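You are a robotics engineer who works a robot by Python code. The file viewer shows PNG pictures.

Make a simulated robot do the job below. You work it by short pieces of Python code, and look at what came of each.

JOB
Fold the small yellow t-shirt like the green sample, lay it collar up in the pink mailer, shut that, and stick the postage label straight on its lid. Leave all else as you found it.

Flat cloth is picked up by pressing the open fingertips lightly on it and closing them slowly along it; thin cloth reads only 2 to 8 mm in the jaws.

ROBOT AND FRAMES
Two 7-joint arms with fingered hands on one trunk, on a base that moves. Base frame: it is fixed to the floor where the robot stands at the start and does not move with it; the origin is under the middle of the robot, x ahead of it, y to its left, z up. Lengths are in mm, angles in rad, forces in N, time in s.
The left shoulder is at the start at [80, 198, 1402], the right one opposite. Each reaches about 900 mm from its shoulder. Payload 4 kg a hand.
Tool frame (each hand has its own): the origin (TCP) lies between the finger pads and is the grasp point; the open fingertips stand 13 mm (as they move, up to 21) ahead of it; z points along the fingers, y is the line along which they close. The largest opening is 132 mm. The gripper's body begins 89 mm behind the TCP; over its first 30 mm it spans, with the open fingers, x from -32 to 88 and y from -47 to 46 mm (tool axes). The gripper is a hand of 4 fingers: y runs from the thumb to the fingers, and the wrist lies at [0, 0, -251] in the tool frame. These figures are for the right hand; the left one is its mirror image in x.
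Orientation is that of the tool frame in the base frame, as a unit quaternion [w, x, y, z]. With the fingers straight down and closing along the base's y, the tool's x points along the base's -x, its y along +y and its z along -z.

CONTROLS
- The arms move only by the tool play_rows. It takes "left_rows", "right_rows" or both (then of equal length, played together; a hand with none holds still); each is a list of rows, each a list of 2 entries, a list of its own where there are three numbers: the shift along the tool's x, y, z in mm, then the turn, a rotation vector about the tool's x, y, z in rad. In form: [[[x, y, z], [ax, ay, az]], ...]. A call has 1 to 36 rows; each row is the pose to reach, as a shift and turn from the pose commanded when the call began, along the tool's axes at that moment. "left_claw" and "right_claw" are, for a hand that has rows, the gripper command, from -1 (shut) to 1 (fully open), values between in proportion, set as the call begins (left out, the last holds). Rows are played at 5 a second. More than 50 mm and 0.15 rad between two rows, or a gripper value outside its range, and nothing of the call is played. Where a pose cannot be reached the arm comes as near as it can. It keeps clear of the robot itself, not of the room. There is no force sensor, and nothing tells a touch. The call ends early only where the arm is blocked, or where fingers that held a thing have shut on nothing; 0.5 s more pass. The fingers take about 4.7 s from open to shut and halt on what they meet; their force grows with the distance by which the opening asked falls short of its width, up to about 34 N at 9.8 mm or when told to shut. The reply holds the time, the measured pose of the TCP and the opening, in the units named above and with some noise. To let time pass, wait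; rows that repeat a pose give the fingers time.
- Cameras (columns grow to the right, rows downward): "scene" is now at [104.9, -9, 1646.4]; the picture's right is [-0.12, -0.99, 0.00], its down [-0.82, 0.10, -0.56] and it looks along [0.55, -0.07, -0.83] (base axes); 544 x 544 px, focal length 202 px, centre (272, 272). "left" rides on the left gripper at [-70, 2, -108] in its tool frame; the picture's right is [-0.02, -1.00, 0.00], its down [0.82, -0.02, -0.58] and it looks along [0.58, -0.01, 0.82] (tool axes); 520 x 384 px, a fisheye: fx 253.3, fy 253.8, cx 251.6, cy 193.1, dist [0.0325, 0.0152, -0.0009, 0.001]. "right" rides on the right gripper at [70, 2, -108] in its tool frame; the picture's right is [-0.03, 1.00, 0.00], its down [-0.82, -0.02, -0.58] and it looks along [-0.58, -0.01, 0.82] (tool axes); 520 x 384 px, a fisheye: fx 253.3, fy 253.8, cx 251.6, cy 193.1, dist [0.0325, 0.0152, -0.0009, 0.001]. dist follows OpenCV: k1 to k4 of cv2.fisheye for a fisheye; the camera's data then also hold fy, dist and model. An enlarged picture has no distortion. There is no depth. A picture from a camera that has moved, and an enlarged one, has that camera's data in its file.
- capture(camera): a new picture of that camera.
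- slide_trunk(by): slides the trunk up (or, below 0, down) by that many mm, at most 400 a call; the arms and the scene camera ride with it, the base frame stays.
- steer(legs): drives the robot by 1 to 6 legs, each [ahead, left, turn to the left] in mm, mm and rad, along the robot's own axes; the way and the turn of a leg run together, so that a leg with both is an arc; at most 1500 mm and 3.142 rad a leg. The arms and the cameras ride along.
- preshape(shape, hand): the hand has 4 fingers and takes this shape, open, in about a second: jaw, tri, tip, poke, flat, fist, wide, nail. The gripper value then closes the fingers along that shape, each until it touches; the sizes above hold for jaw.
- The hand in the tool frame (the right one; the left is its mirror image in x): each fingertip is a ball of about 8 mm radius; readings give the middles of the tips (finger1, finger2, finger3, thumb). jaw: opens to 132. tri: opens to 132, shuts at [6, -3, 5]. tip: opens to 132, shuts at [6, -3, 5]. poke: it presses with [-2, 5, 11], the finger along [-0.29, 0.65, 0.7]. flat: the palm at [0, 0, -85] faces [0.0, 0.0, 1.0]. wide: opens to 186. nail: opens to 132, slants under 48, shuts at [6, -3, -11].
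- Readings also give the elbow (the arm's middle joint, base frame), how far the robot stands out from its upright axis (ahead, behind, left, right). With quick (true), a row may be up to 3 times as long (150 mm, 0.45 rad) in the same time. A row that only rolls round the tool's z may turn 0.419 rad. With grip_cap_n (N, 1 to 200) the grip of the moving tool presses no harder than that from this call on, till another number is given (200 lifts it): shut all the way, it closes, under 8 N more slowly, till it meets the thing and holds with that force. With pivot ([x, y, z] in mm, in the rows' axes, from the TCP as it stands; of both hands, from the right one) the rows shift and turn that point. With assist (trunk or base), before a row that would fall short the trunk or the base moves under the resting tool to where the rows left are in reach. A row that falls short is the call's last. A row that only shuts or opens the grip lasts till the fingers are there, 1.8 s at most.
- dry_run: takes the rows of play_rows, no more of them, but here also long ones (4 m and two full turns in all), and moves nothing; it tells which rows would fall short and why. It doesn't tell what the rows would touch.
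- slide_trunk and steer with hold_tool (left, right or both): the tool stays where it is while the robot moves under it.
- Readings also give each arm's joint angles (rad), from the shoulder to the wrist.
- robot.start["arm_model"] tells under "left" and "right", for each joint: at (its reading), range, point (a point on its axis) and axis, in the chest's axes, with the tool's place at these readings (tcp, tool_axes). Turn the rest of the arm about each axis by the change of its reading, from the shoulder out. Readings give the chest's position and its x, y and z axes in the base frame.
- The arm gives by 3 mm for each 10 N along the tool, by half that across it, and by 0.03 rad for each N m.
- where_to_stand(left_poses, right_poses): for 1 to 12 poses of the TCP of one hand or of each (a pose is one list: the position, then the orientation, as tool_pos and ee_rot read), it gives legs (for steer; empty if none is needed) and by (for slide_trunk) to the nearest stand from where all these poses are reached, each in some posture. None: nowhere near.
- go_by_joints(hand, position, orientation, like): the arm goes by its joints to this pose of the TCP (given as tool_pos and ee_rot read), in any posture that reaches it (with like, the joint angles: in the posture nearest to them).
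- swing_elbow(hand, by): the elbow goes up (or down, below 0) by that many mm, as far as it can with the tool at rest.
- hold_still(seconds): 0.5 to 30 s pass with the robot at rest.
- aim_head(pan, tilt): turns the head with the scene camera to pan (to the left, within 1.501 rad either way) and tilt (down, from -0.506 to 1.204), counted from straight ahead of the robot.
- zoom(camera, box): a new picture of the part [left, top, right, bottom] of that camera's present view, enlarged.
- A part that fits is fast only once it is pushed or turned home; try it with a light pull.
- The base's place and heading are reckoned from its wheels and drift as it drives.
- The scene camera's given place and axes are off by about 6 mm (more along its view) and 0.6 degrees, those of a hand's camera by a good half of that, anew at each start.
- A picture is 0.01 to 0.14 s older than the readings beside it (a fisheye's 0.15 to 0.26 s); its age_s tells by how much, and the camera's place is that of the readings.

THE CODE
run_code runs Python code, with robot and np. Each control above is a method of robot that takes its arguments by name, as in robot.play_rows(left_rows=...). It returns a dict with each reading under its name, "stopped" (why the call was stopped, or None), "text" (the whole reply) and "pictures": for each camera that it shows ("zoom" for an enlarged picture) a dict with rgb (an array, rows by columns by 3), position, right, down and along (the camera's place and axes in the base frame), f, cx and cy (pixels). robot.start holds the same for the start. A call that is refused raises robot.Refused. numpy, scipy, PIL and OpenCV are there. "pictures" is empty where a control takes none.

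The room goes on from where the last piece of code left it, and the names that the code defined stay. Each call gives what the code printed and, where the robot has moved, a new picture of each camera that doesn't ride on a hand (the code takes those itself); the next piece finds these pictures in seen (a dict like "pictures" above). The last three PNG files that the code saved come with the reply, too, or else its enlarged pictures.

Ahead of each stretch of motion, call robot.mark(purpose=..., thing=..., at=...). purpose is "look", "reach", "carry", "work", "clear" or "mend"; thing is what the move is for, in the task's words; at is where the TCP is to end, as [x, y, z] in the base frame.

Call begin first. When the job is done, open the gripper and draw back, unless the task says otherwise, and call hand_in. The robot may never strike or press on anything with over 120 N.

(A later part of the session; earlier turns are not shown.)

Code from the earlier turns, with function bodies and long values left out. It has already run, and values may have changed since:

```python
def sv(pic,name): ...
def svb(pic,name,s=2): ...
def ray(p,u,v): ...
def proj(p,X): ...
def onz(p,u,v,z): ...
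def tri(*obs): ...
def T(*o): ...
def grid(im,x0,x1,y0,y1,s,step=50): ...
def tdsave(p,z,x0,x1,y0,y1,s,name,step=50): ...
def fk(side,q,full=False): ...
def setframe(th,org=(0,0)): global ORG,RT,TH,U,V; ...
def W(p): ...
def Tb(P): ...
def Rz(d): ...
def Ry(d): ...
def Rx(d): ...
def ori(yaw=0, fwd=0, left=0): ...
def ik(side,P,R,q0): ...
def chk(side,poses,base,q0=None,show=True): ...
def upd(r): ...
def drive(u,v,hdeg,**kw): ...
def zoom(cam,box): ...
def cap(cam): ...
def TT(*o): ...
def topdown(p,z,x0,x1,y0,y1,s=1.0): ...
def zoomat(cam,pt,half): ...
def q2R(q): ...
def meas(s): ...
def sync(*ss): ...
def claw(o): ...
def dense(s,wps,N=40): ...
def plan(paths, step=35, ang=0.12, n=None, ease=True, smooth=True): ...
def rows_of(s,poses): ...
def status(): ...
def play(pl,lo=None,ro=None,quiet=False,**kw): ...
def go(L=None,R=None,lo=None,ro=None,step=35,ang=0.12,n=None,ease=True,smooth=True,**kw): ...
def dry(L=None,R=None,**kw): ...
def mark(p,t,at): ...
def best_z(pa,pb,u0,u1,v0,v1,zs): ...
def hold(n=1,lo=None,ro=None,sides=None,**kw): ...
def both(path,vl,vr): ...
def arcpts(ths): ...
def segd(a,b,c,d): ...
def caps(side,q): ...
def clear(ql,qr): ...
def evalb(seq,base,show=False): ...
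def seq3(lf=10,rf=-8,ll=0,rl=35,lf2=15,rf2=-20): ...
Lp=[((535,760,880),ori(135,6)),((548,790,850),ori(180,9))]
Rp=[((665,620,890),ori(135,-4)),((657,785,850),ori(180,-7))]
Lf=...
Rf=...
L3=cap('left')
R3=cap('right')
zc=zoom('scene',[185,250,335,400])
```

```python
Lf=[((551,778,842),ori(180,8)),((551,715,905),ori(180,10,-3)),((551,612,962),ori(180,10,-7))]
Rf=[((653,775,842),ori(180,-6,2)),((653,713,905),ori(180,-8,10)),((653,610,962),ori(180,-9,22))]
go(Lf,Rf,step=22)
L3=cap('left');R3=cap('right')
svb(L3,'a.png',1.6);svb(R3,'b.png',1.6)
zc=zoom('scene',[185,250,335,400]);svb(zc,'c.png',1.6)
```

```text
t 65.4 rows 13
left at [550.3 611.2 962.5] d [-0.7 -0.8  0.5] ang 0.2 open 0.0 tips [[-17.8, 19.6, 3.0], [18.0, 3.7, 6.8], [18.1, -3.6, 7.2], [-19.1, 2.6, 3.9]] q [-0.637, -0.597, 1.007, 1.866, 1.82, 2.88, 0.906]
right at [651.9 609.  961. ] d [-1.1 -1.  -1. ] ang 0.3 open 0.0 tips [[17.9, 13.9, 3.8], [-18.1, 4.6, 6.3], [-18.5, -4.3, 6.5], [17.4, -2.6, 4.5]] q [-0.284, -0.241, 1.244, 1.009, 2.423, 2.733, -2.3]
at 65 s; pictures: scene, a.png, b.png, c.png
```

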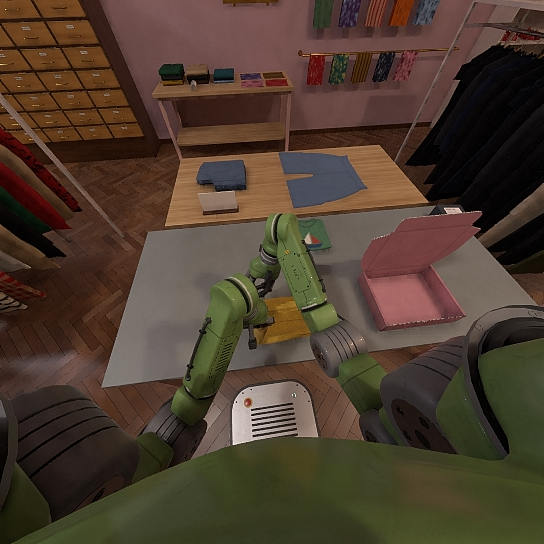

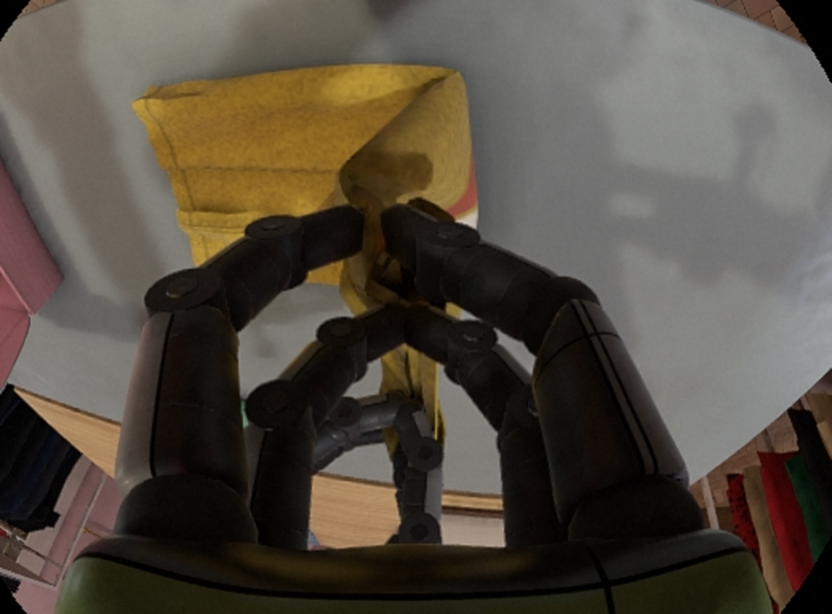

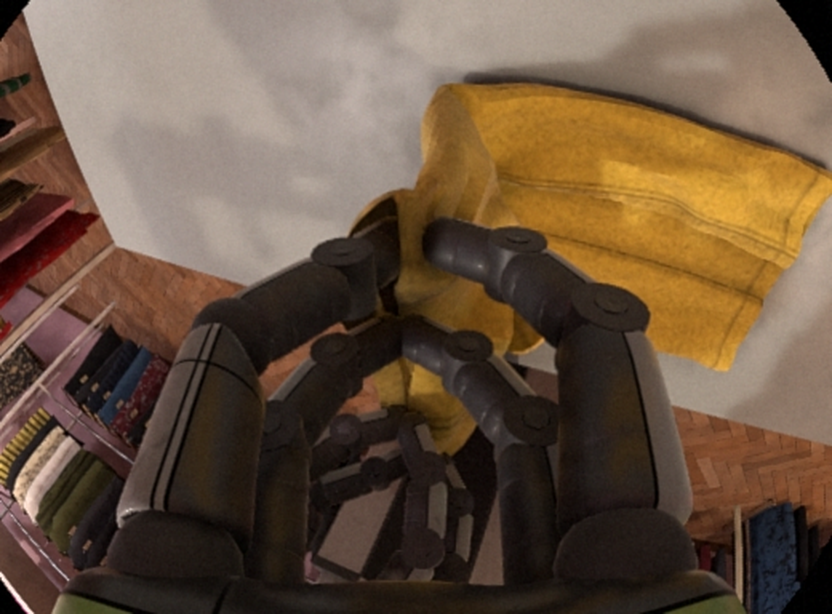

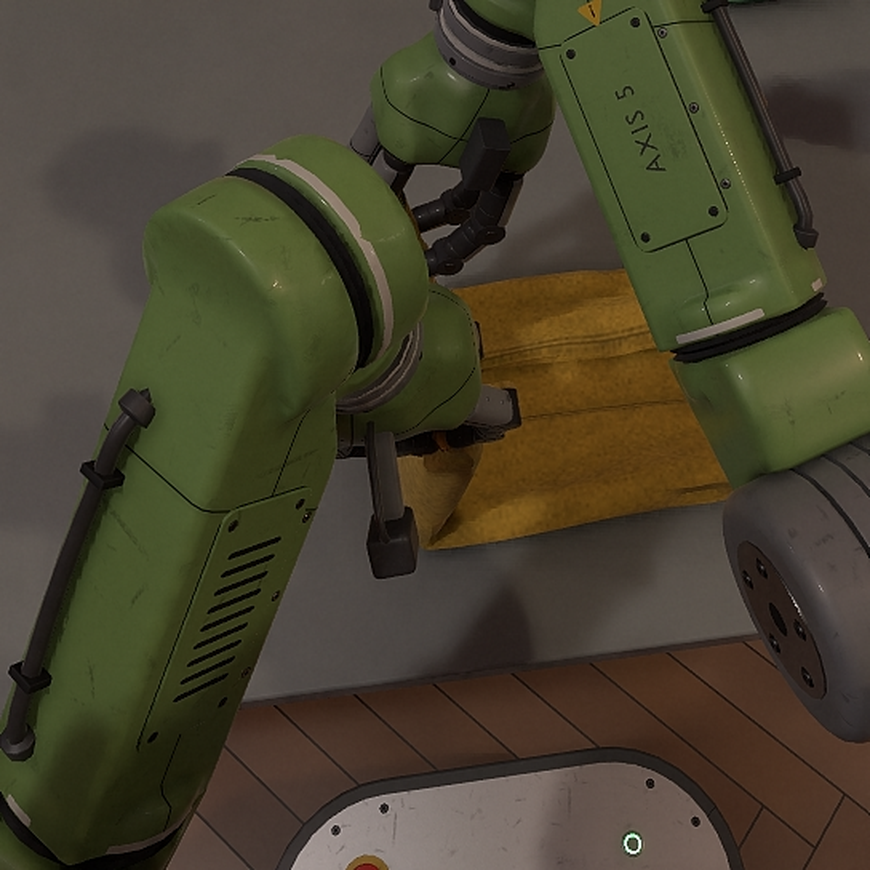

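```python
print('hem corners',Tb(onz(L3,133/1.6,103/1.6,812)),Tb(onz(R3,728/1.6,370/1.6,812)),Tb(onz(R3,832/1.6,176/1.6,812)))
Lf=[((551,520,920),ori(180,10,-9)),((551,448,848),ori(180,9,-10))]
Rf=[((653,518,920),ori(179,-10,30)),((653,446,850),ori(178,-10,33))]
evalb(list(zip(Lf,Rf)),(212,599,-0.8,1322),True)
dry(Lf,Rf,step=20)
go(Lf,Rf,step=20)
L3=cap('left');R3=cap('right')
svb(L3,'a.png',1.6);svb(R3,'b.png',1.6)
zc=zoom('scene',[215,260,345,390]);svb(zc,'c.png',1.6)
```

```text
hem corners [526.7 394.8 812. ] [513.4 390.4 812. ] [683.1 404.7 812. ]
[551 520 920] [653 518 920] err 0 0 clear 47 -0.82 -0.28 0.65 1.81 2.09 2.55 1.38 | 0.00 -0.28 1.16 0.98 2.59 2.67 -2.53
[551 448 848] [653 446 850] err 0 0 clear 21 -0.94 -0.07 0.41 1.62 2.37 2.15 1.78 | 0.20 -0.20 0.99 0.88 2.69 2.52 -2.67
12 every row is in reach
left fingertips at the last pose, as now bent (base frame): [[619.0, 290.0, 845.0], [658.0, 296.0, 844.0], [660.0, 304.0, 844.0], [622.0, 305.0, 842.0]]
right fingertips at the last pose, as now bent (base frame): [[753.0, 267.0, 836.0], [720.0, 282.0, 846.0], [722.0, 289.0, 850.0], [756.0, 280.0, 844.0]]
t 69.2 rows 12
left at [551.  447.8 847.8] d [-0.  -0.2 -0.2] ang 0.2 open 0.0 tips [[-17.8, 19.6, 3.0], [18.0, 3.7, 6.8], [18.1, -3.6, 7.2], [-19.1, 2.6, 3.9]] q [-0.955, -0.115, 0.508, 1.58, 2.361, 2.155, 1.791]
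right at [651.9 445.7 849.3] d [-1.1 -0.3 -0.7] ang 0.3 open 0.0 tips [[17.9, 13.9, 3.8], [-18.1, 4.6, 6.3], [-18.5, -4.3, 6.5], [17.4, -2.6, 4.5]] q [0.215, -0.253, 1.058, 0.873, 2.658, 2.555, -2.702]
at 70 s; pictures: scene, a.png, b.png, c.png
```

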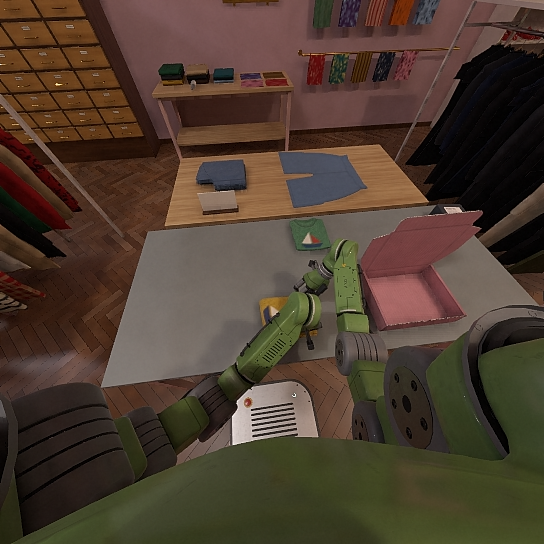

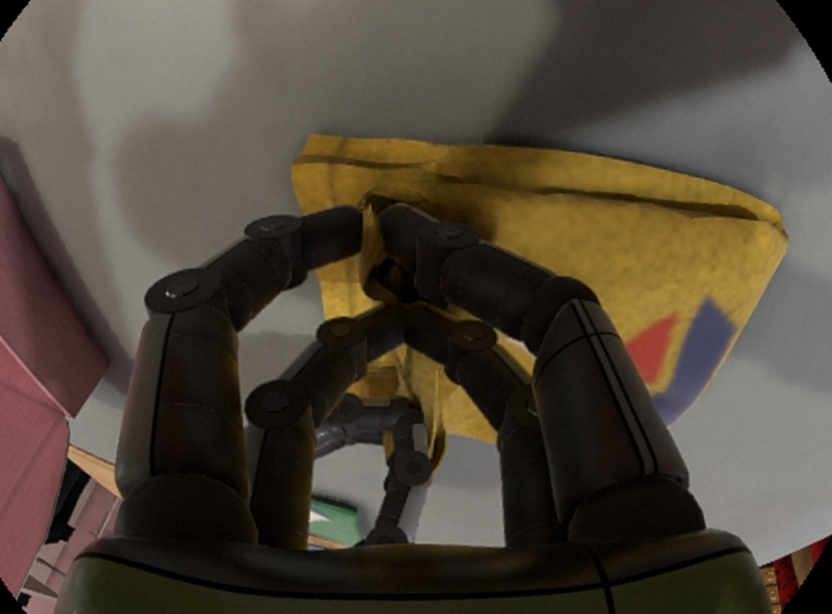

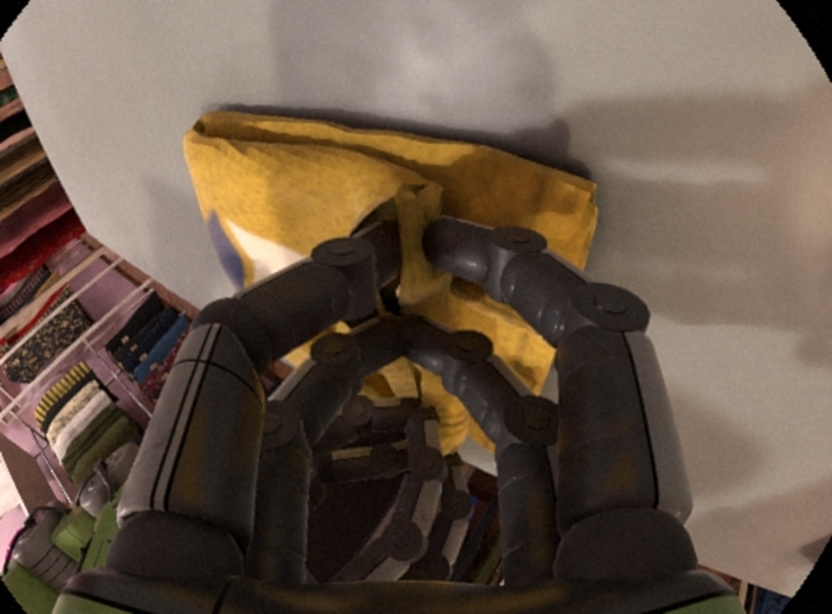

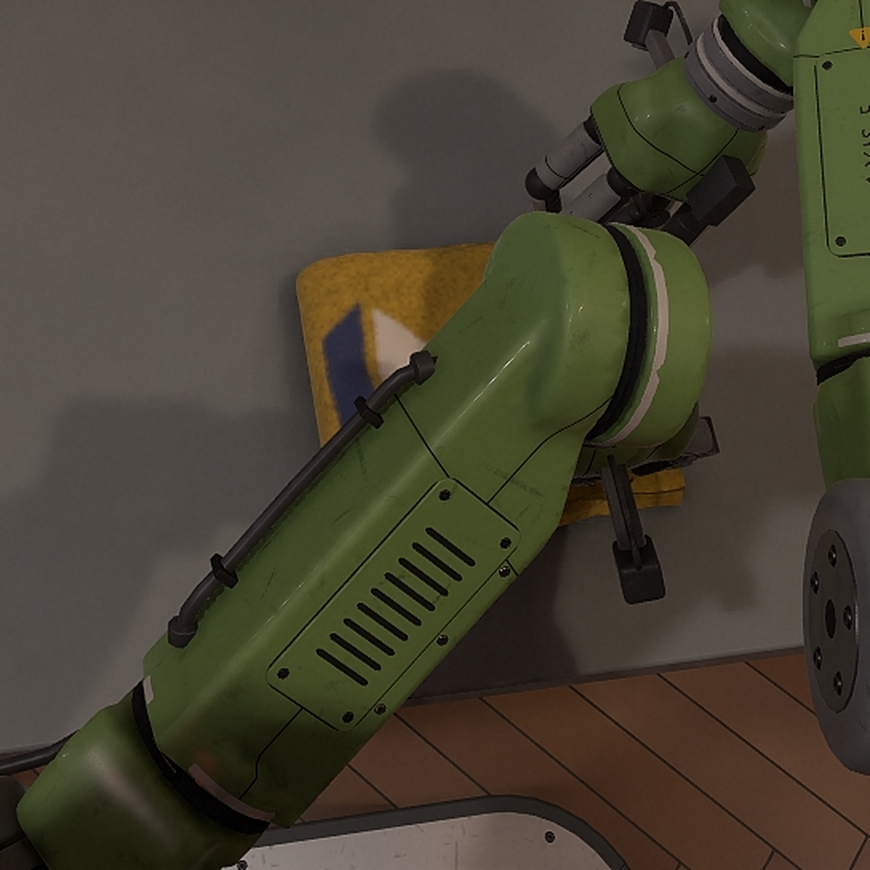

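```python
tdsave(L3,815,480,720,350,680,2.6,'a.png',20); tdsave(R3,815,480,720,350,680,2.6,'b.png',20); tdsave(zc,815,480,720,350,680,2.6,'c.png',20)
```

```text
at 70 s; pictures: a.png, b.png, c.png
```

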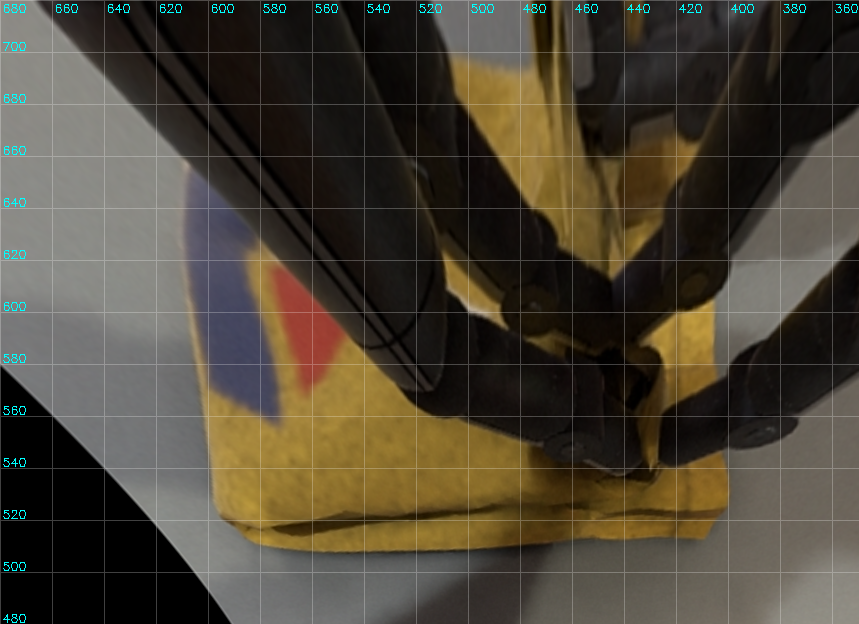

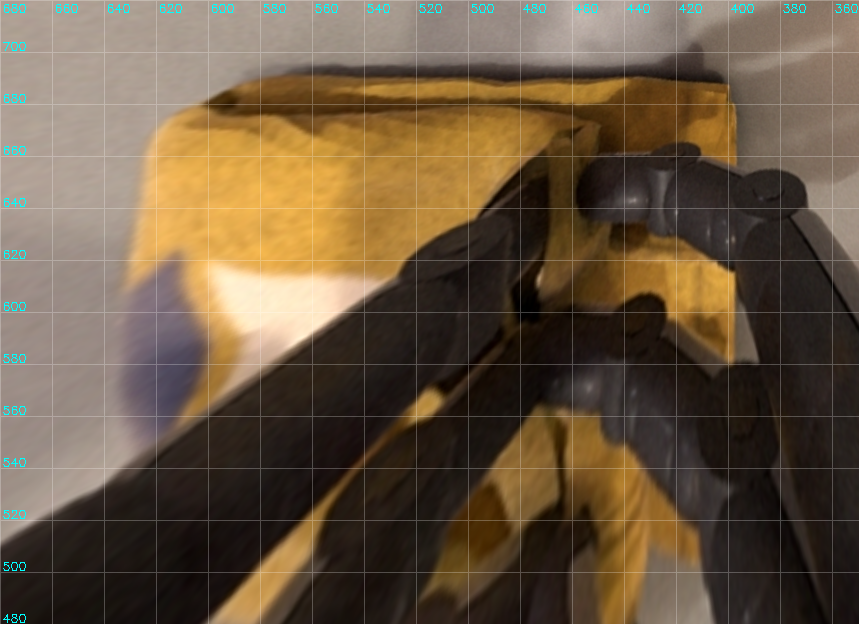

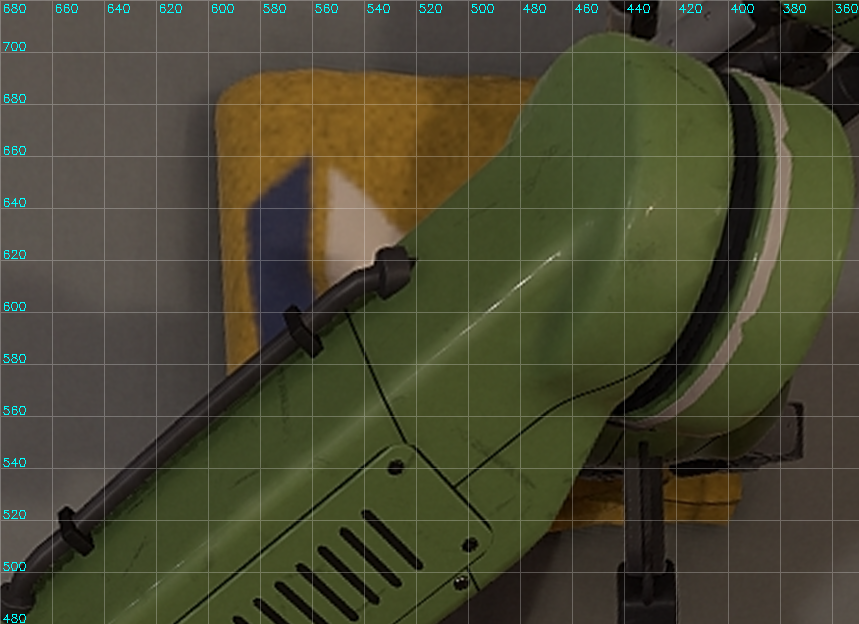

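```python
mark('clear','yellow t-shirt',[551,440,842])
Lf=[((550,455,840),ori(180,9,-11))]; Rf=[((654,452,843),ori(178,-10,32))]
go(Lf,Rf,n=2,ease=False)
Lf=[((550,440,842),ori(180,9,-13))]; Rf=[((654,436,848),ori(178,-11,30))]
evalb(list(zip(Lf,Rf)),(212,599,-0.8,1322),True)
go(Lf,Rf,lo=38,ro=38,n=7,ease=False)
L3=cap('left');R3=cap('right')
svb(L3,'a.png',1.8);svb(R3,'b.png',1.8)
```

```text
t 70.6 rows 2
left at [549.4 454.8 839.9] d [-0.6 -0.2 -0.1] ang 0.1 open 0.0 tips [[-17.8, 19.6, 3.0], [18.0, 3.7, 6.8], [18.1, -3.6, 7.2], [-19.1, 2.6, 3.9]] q [-0.941, -0.14, 0.49, 1.604, 2.4, 2.114, 1.806]
right at [652.8 451.6 843.2] d [-1.2 -0.4  0.2] ang 0.1 open 0.0 tips [[17.9, 13.9, 3.8], [-18.1, 4.6, 6.3], [-18.5, -4.3, 6.5], [17.4, -2.6, 4.5]] q [0.194, -0.248, 1.031, 0.89, 2.674, 2.52, -2.66]
[550 440 842] [654 436 848] err 0 0 clear 22 -0.93 -0.11 0.46 1.59 2.46 2.04 1.85 | 0.20 -0.20 1.02 0.83 2.63 2.53 -2.69
t 72.5 rows 7
left at [549.7 440.  842.3] d [-0.3 -0.   0.3] ang 0.2 open 25.4 tips [[-18.5, 14.9, 2.6], [18.1, 12.4, 3.4], [18.3, -13.2, 3.7], [-19.2, -21.6, 4.1]] q [-0.953, -0.119, 0.471, 1.604, 2.442, 2.065, 1.85]
right at [653.2 435.4 847.2] d [-0.8 -0.6 -0.8] ang 0.3 open 39.4 tips [[18.9, 27.6, 5.2], [-18.1, 26.4, 5.0], [-17.6, -27.2, 5.1], [17.8, -26.9, 5.2]] q [0.213, -0.236, 1.073, 0.834, 2.597, 2.571, -2.726]
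at 72 s; pictures: scene, a.png, b.png
```

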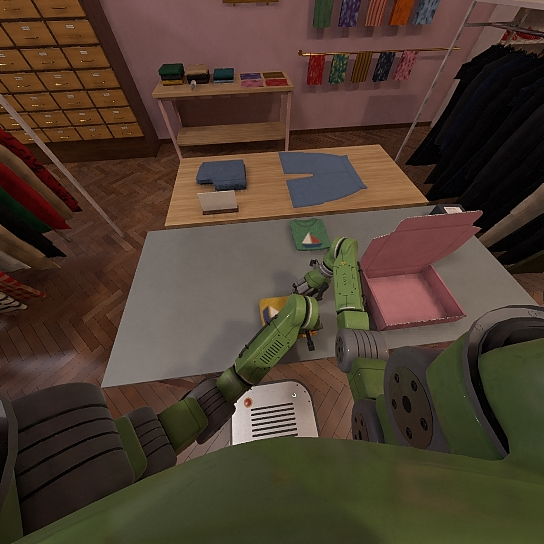

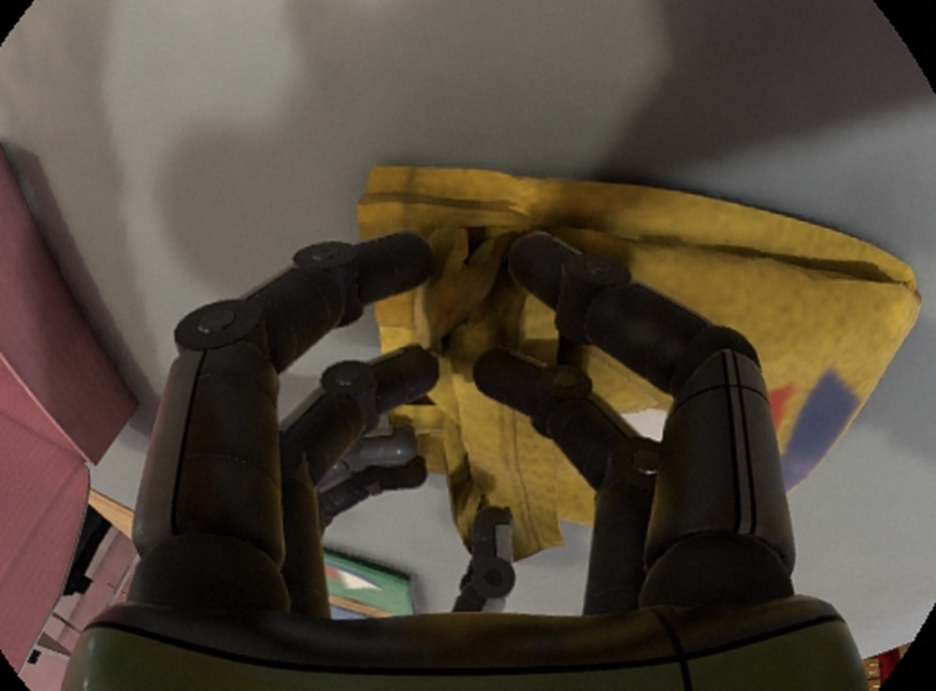

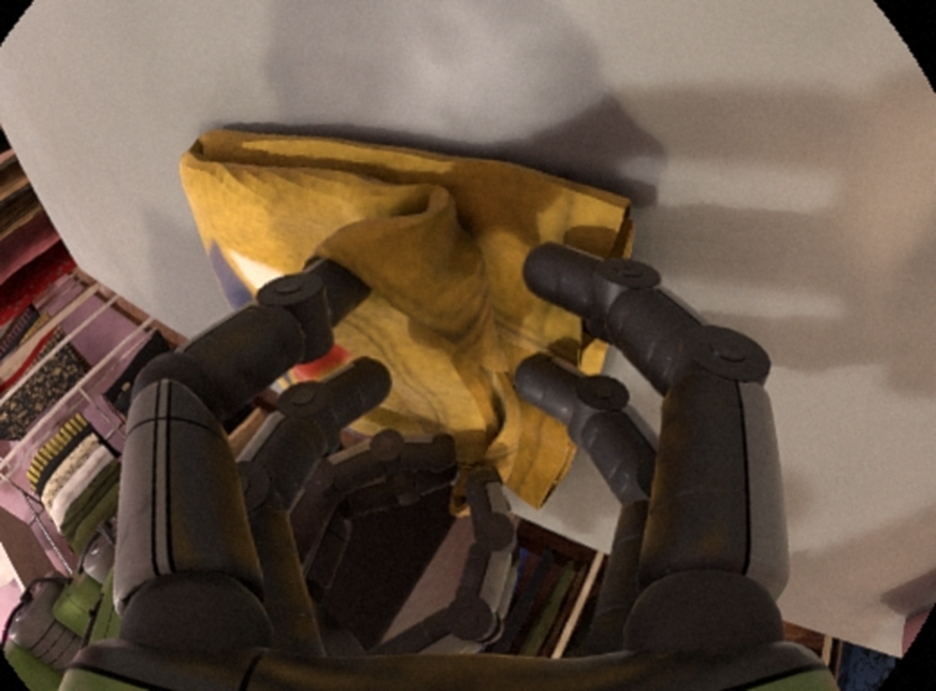

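```python
svb(zoom('right',[140,70,330,290]),'a.png',1.8);svb(zoom('left',[190,90,350,330]),'b.png',1.8)
svb(zoom('scene',[280,270,340,330]),'c.png',1.4)
```

```text
at 72 s; pictures: a.png, b.png, c.png
```

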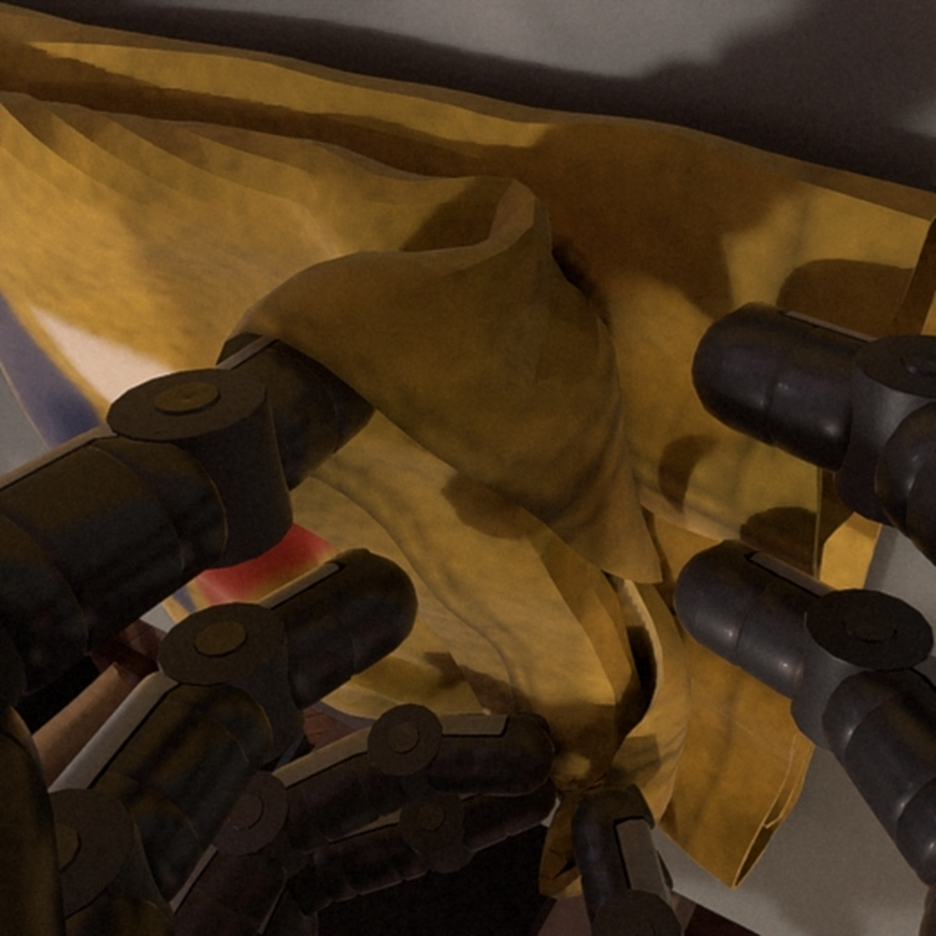

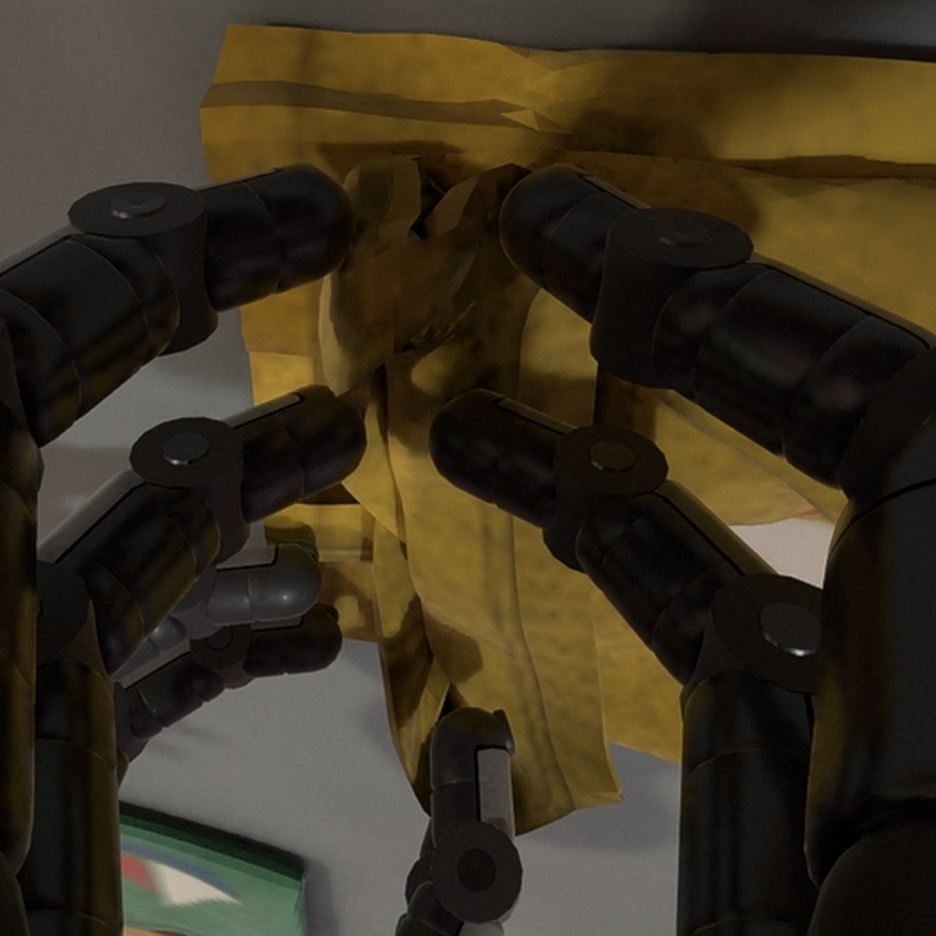

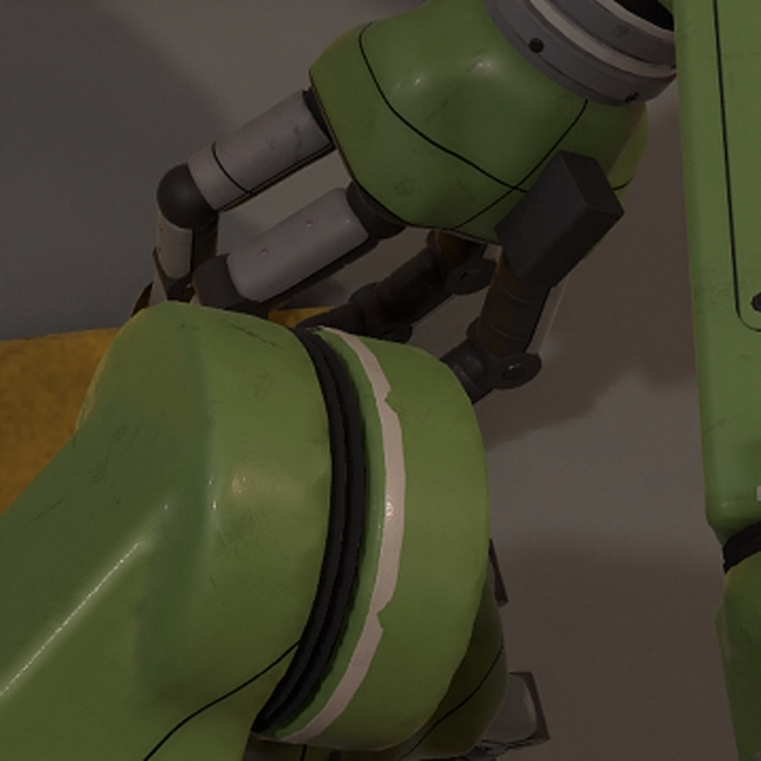

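```python
def tcp_for(tip,R,loc): return np.array(tip,float)-R@np.array(loc,float)
# trailing (thumb side) outer fingertips
lloc=[-19,-27,5]; rloc=[18,-27,5]
print(meas('left')[0]+meas('left')[1]@lloc, meas('right')[0]+meas('right')[1]@rloc)
Lf=[];Rf=[]
for (lv,lz,lt),(rv,rz,rt) in [((440,834,-19),(436,846,24)),((410,836,-26),(408,839,17)),((380,839,-33),(378,838,11)),((372,880,-33),(366,880,12))]:
    Ra=ori(180,6,lt); Rb=ori(178,-9,rt)
    Lf.append((tcp_for((532,lv,lz),Ra,lloc),Ra)); Rf.append((tcp_for((672,rv,rz),Rb,rloc),Rb))
evalb(list(zip(Lf,Rf)),(212,599,-0.8,1322),True)
dry(Lf,Rf,step=14)
```

```text
[531.8 464.4 828.4] [670.8 462.5 853.1]
[550.4 416.7 849.4] [654.1 408.7 842.5] err 0 0 clear 23 -0.90 -0.08 0.43 1.59 2.61 1.97 1.88 | 0.21 -0.23 1.05 0.87 2.56 2.49 -2.68
[550.4 388.8 854.1] [654.1 380.5 838.8] err 0 0 clear 18 -0.90 -0.06 0.39 1.60 2.76 1.81 1.97 | 0.21 -0.24 1.08 0.86 2.45 2.47 -2.68
[550.4 361.1 859.5] [654.1 350.6 840.7] err 3 0 clear 11 -0.91 0.24 -0.21 1.92 2.84 1.72 2.04 | 0.22 -0.25 1.11 0.85 2.35 2.45 -2.70
[550.4 353.1 900.5] [654.1 338.6 882.2] err 0 0 clear 12 -0.91 0.27 -0.17 1.97 2.80 1.85 2.00 | 0.26 -0.28 1.29 0.76 2.26 2.59 -2.83
11 every row is in reach
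left fingertips at the last pose, as now bent (base frame): [[597.0, 202.0, 904.0], [633.0, 198.0, 907.0], [638.0, 218.0, 892.0], [603.0, 231.0, 884.0]]
right fingertips at the last pose, as now bent (base frame): [[724.0, 146.0, 869.0], [689.0, 154.0, 875.0], [704.0, 205.0, 885.0], [738.0, 197.0, 880.0]]
at 72 s; pictures: scene
```

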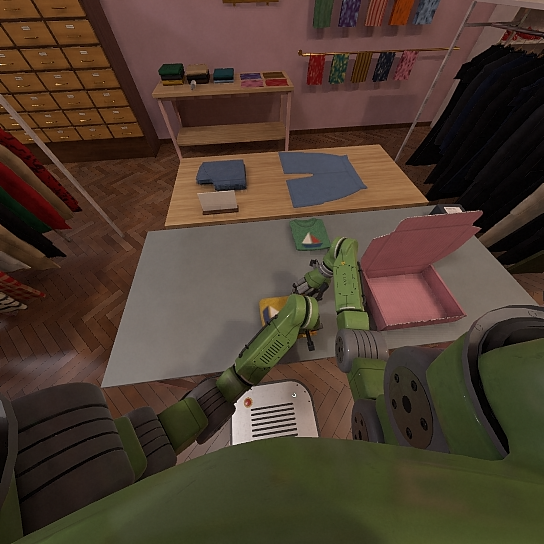

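```python
mark('work','yellow t-shirt',[550,361,860])
go(Lf[:3],Rf[:3],step=12)
L3=cap('left');R3=cap('right')
svb(L3,'a.png',1.8);svb(R3,'b.png',1.8)
```

```text
t 75.0 rows 9
left at [549.8 360.5 859.3] d [-0.5 -0.6 -0.2] ang 0.3 open 39.2 tips [[-18.2, 27.0, 4.6], [17.9, 26.6, 6.0], [18.6, -26.2, 5.7], [-18.5, -27.5, 5.5]] q [-0.923, -0.042, 0.353, 1.614, 2.876, 1.676, 2.049]
right at [652.8 350.2 840.4] d [-1.3 -0.4 -0.3] ang 0.4 open 39.4 tips [[18.9, 27.6, 5.2], [-18.1, 26.4, 5.0], [-17.6, -27.2, 5.1], [17.8, -26.9, 5.2]] q [0.237, -0.295, 1.168, 0.852, 2.316, 2.489, -2.738]
at 75 s; pictures: scene, a.png, b.png
```

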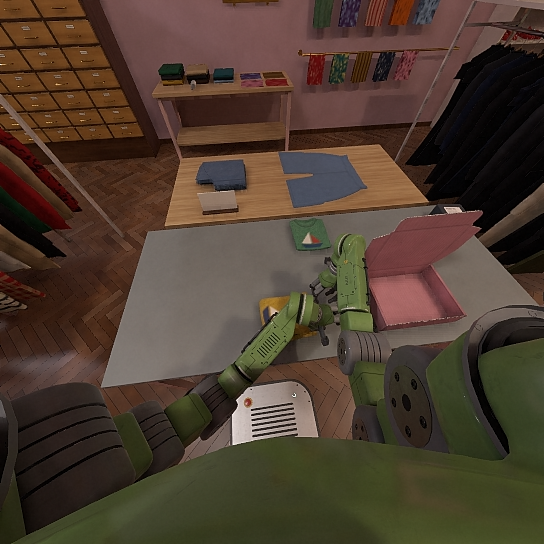

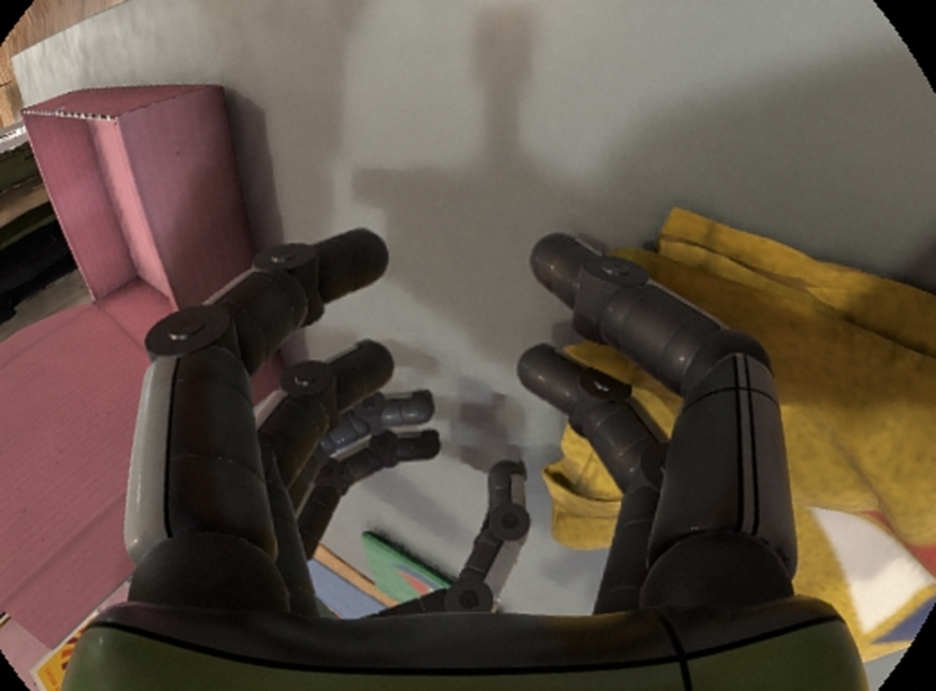

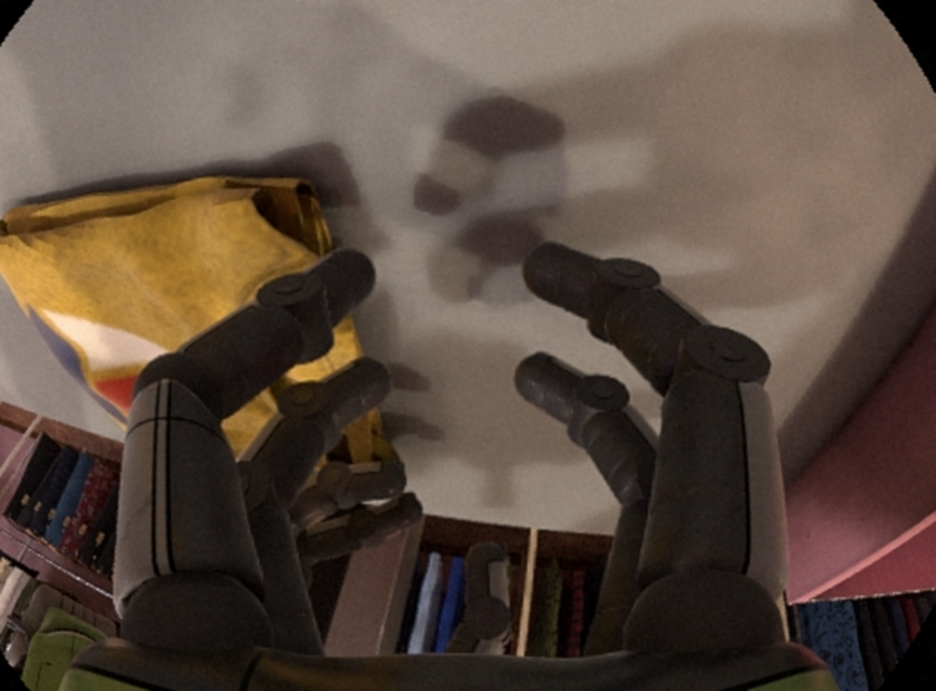

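```python
mark('reach','folded t-shirt',[640,660,900])
Lp=[((550,365,900),ori(178,6,-31)),((580,500,915),ori(140,6,-15)),((640,670,900),ori(90,5,-3))]
Rp=[((654,348,885),ori(176,-8,10)),((658,360,905),ori(135,-2,6)),((660,385,900),ori(90,5,3))]
evalb(list(zip(Lp,Rp)),(212,599,-0.8,1322),True)
dry(Lp,Rp)
go(Lp,Rp)
L3=cap('left');R3=cap('right')
svb(L3,'a.png',1.6);svb(R3,'b.png',1.6)
zc=zoom('scene',[240,270,330,360]);tdsave(zc,822,480,720,350,640,3.2,'c.png',20)
```

```text
[550 365 900] [654 348 885] err 0 0 clear 10 -0.91 -0.04 0.43 1.64 2.79 1.84 1.95 | 0.22 -0.32 1.29 0.82 2.24 2.59 -2.76
[580 500 915] [658 360 905] err 0 0 clear 91 -0.71 -0.33 0.88 1.54 2.42 2.31 0.82 | 0.16 -0.36 1.17 1.14 2.13 2.67 -2.04
[640 670 900] [660 385 900] err 0 0 clear 200 -0.32 -0.55 1.23 1.27 2.29 2.35 -0.53 | 0.07 -0.33 0.89 1.50 2.14 2.60 -1.11
18 every row is in reach
left fingertips at the last pose, as now bent (base frame): [[757.0, 523.0, 894.0], [749.0, 488.0, 896.0], [801.0, 475.0, 900.0], [810.0, 511.0, 899.0]]
right fingertips at the last pose, as now bent (base frame): [[701.0, 207.0, 891.0], [710.0, 242.0, 893.0], [762.0, 229.0, 898.0], [753.0, 194.0, 896.0]]
t 79.6 rows 18
left at [638.9 669.6 901.6] d [-1.1 -0.4  1.6] ang 0.7 open 39.2 tips [[-18.2, 27.0, 4.6], [17.9, 26.6, 6.0], [18.6, -26.2, 5.7], [-18.5, -27.5, 5.5]] q [-0.349, -0.466, 1.079, 1.412, 2.162, 2.503, -0.623]
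right at [658.8 384.7 899.5] d [-1.2 -0.3 -0.5] ang 0.2 open 39.4 tips [[18.9, 27.6, 5.2], [-18.1, 26.4, 5.0], [-17.6, -27.2, 5.1], [17.8, -26.9, 5.2]] q [0.086, -0.415, 0.997, 1.463, 2.173, 2.564, -1.101]
at 80 s; pictures: scene, a.png, b.png, c.png
```

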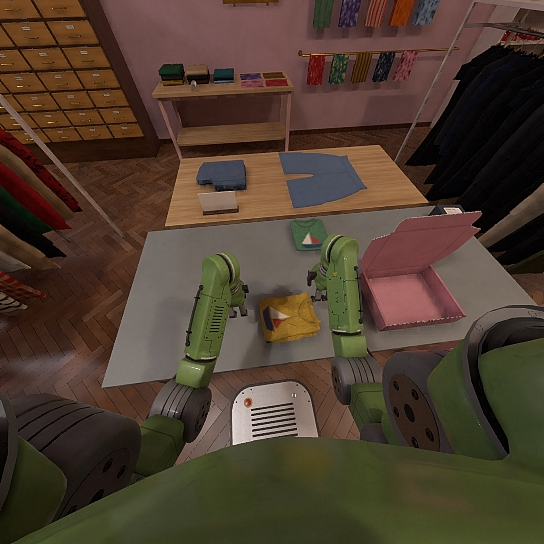

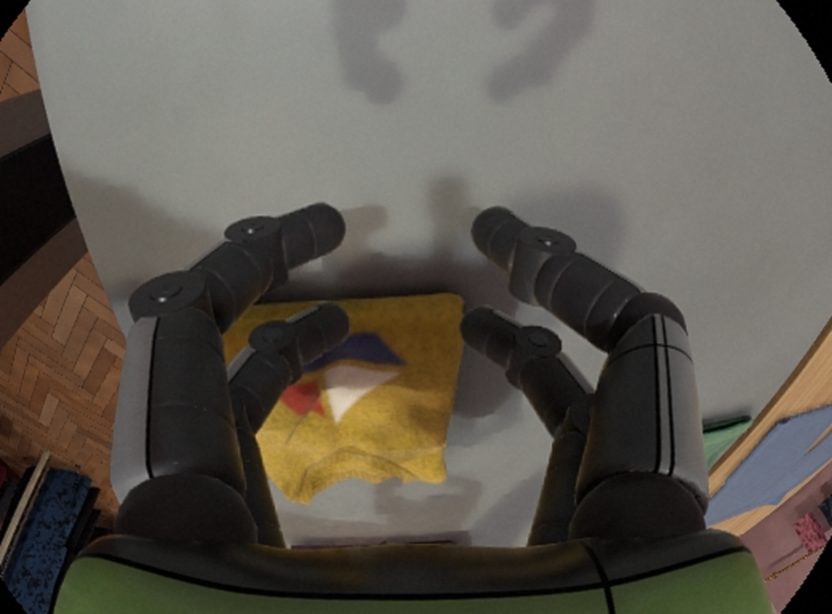

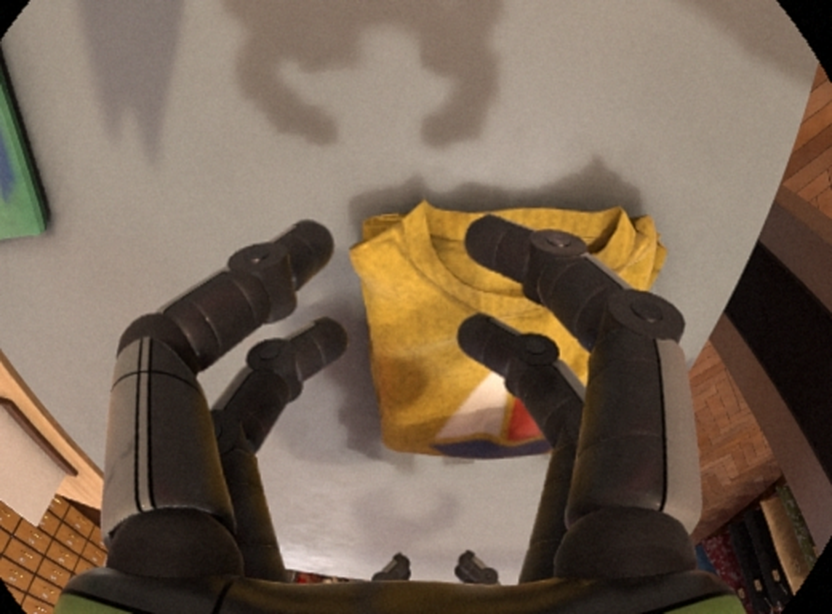

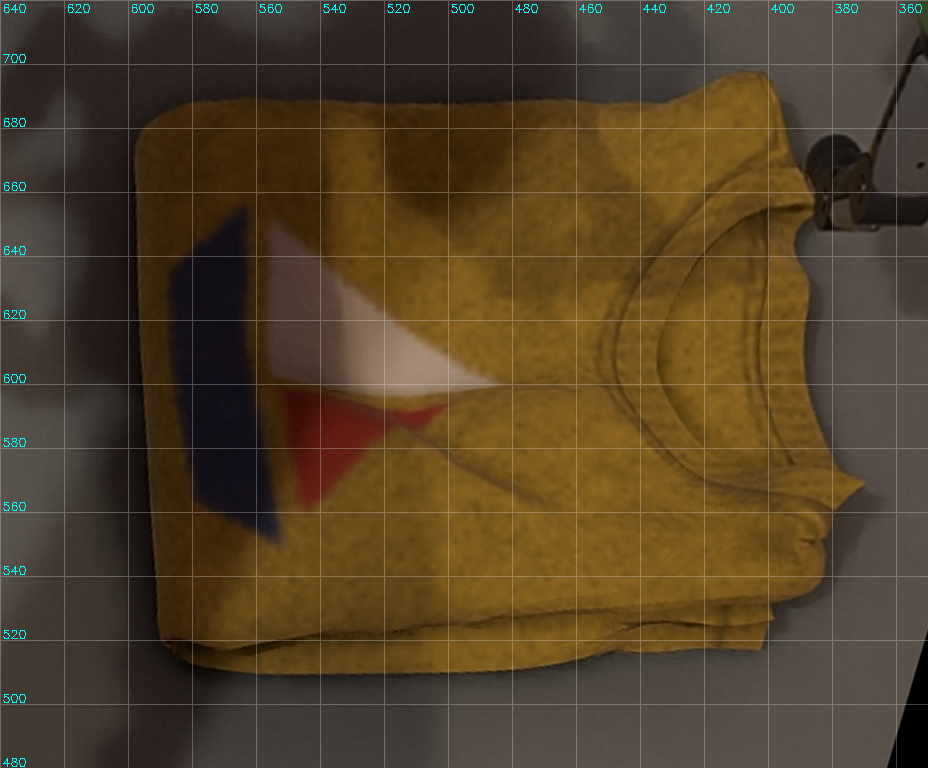

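```python
Lp=[((655,600,880),ori(90,1,-2)),((663,567,850),ori(90,-2,-2))]
Rp=[((662,412,880),ori(90,1,2)),((663,428,850),ori(90,-2,2))]
evalb(list(zip(Lp,Rp)),(212,599,-0.8,1322),True)
dry(Lp,Rp,step=25)
mark('reach','folded t-shirt',[663,567,816])
go(Lp,Rp,lo=48,ro=48,step=25)
L3=cap('left');R3=cap('right')
tdsave(L3,815,560,740,460,640,4,'a.png',20); tdsave(R3,815,560,740,360,540,4,'b.png',20)
```

```text
[655 600 880] [662 412 880] err 0 0 clear 97 -0.47 -0.20 0.92 1.22 2.22 2.45 -0.46 | -0.02 -0.31 0.92 1.36 2.15 2.55 -1.00
[663 567 850] [663 428 850] err 0 0 clear 48 -0.51 -0.04 0.77 1.11 2.31 2.35 -0.34 | -0.06 -0.24 0.82 1.31 2.20 2.49 -0.92
6 every row is in reach
left fingertips at the last pose, as now bent (base frame): [[755.0, 418.0, 847.0], [747.0, 383.0, 847.0], [799.0, 370.0, 846.0], [808.0, 406.0, 845.0]]
right fingertips at the last pose, as now bent (base frame): [[713.0, 248.0, 845.0], [722.0, 283.0, 846.0], [774.0, 271.0, 844.0], [766.0, 236.0, 843.0]]
t 81.8 rows 6
left at [662.4 566.9 850.9] d [-0.6 -0.1  0.9] ang 0.7 open 48.6 tips [[-18.4, 32.3, 5.7], [17.8, 31.9, 4.6], [18.0, -32.1, 4.4], [-18.8, -31.6, 5.1]] q [-0.536, -0.066, 0.84, 1.07, 2.295, 2.367, -0.332]
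right at [661.7 427.6 849.6] d [-1.3 -0.4 -0.4] ang 0.2 open 48.9 tips [[18.7, 32.0, 5.1], [-18.1, 32.2, 4.7], [-18.5, -32.3, 5.3], [17.4, -32.2, 4.9]] q [-0.049, -0.279, 0.853, 1.332, 2.182, 2.522, -0.944]
at 82 s; pictures: scene, a.png, b.png
```

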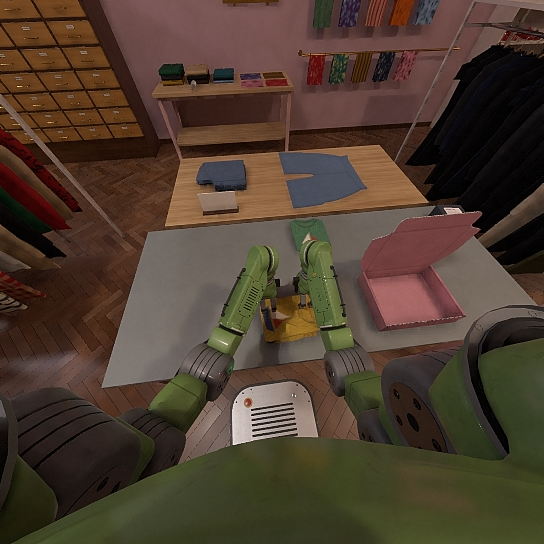

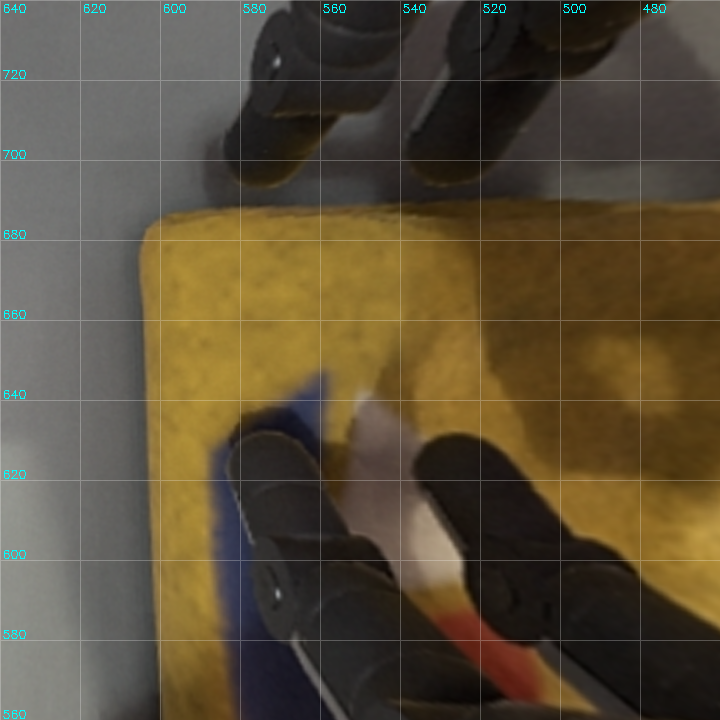

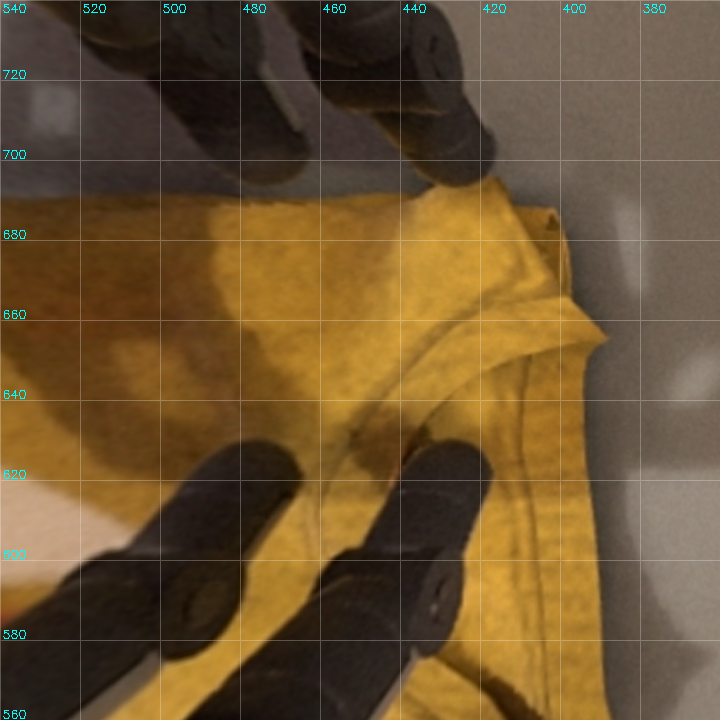

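```python
go([((665,568,816),ori(90,-2,-1))],[((666,434,816),ori(90,-2,1))],step=12)
L3=cap('left');R3=cap('right')
svb(L3,'a.png',1.6);svb(R3,'b.png',1.6)
```

```text
t 83.1 rows 4
left at [664.1 568.  819.9] d [-0.9 -0.   3.9] ang 0.8 open 48.6 tips [[-18.5, 31.3, 5.9], [17.8, 31.9, 4.6], [18.0, -32.1, 4.4], [-18.8, -31.6, 5.1]] q [-0.538, -0.017, 0.735, 1.047, 2.356, 2.253, -0.262]
right at [665.4 434.  819.3] d [-0.6 -0.   3.3] ang 0.2 open 49.4 tips [[18.7, 32.0, 5.1], [-17.9, 32.1, 4.5], [-18.5, -32.3, 5.3], [17.4, -32.2, 4.9]] q [-0.075, -0.215, 0.724, 1.326, 2.267, 2.386, -0.827]
at 83 s; pictures: scene, a.png, b.png
```

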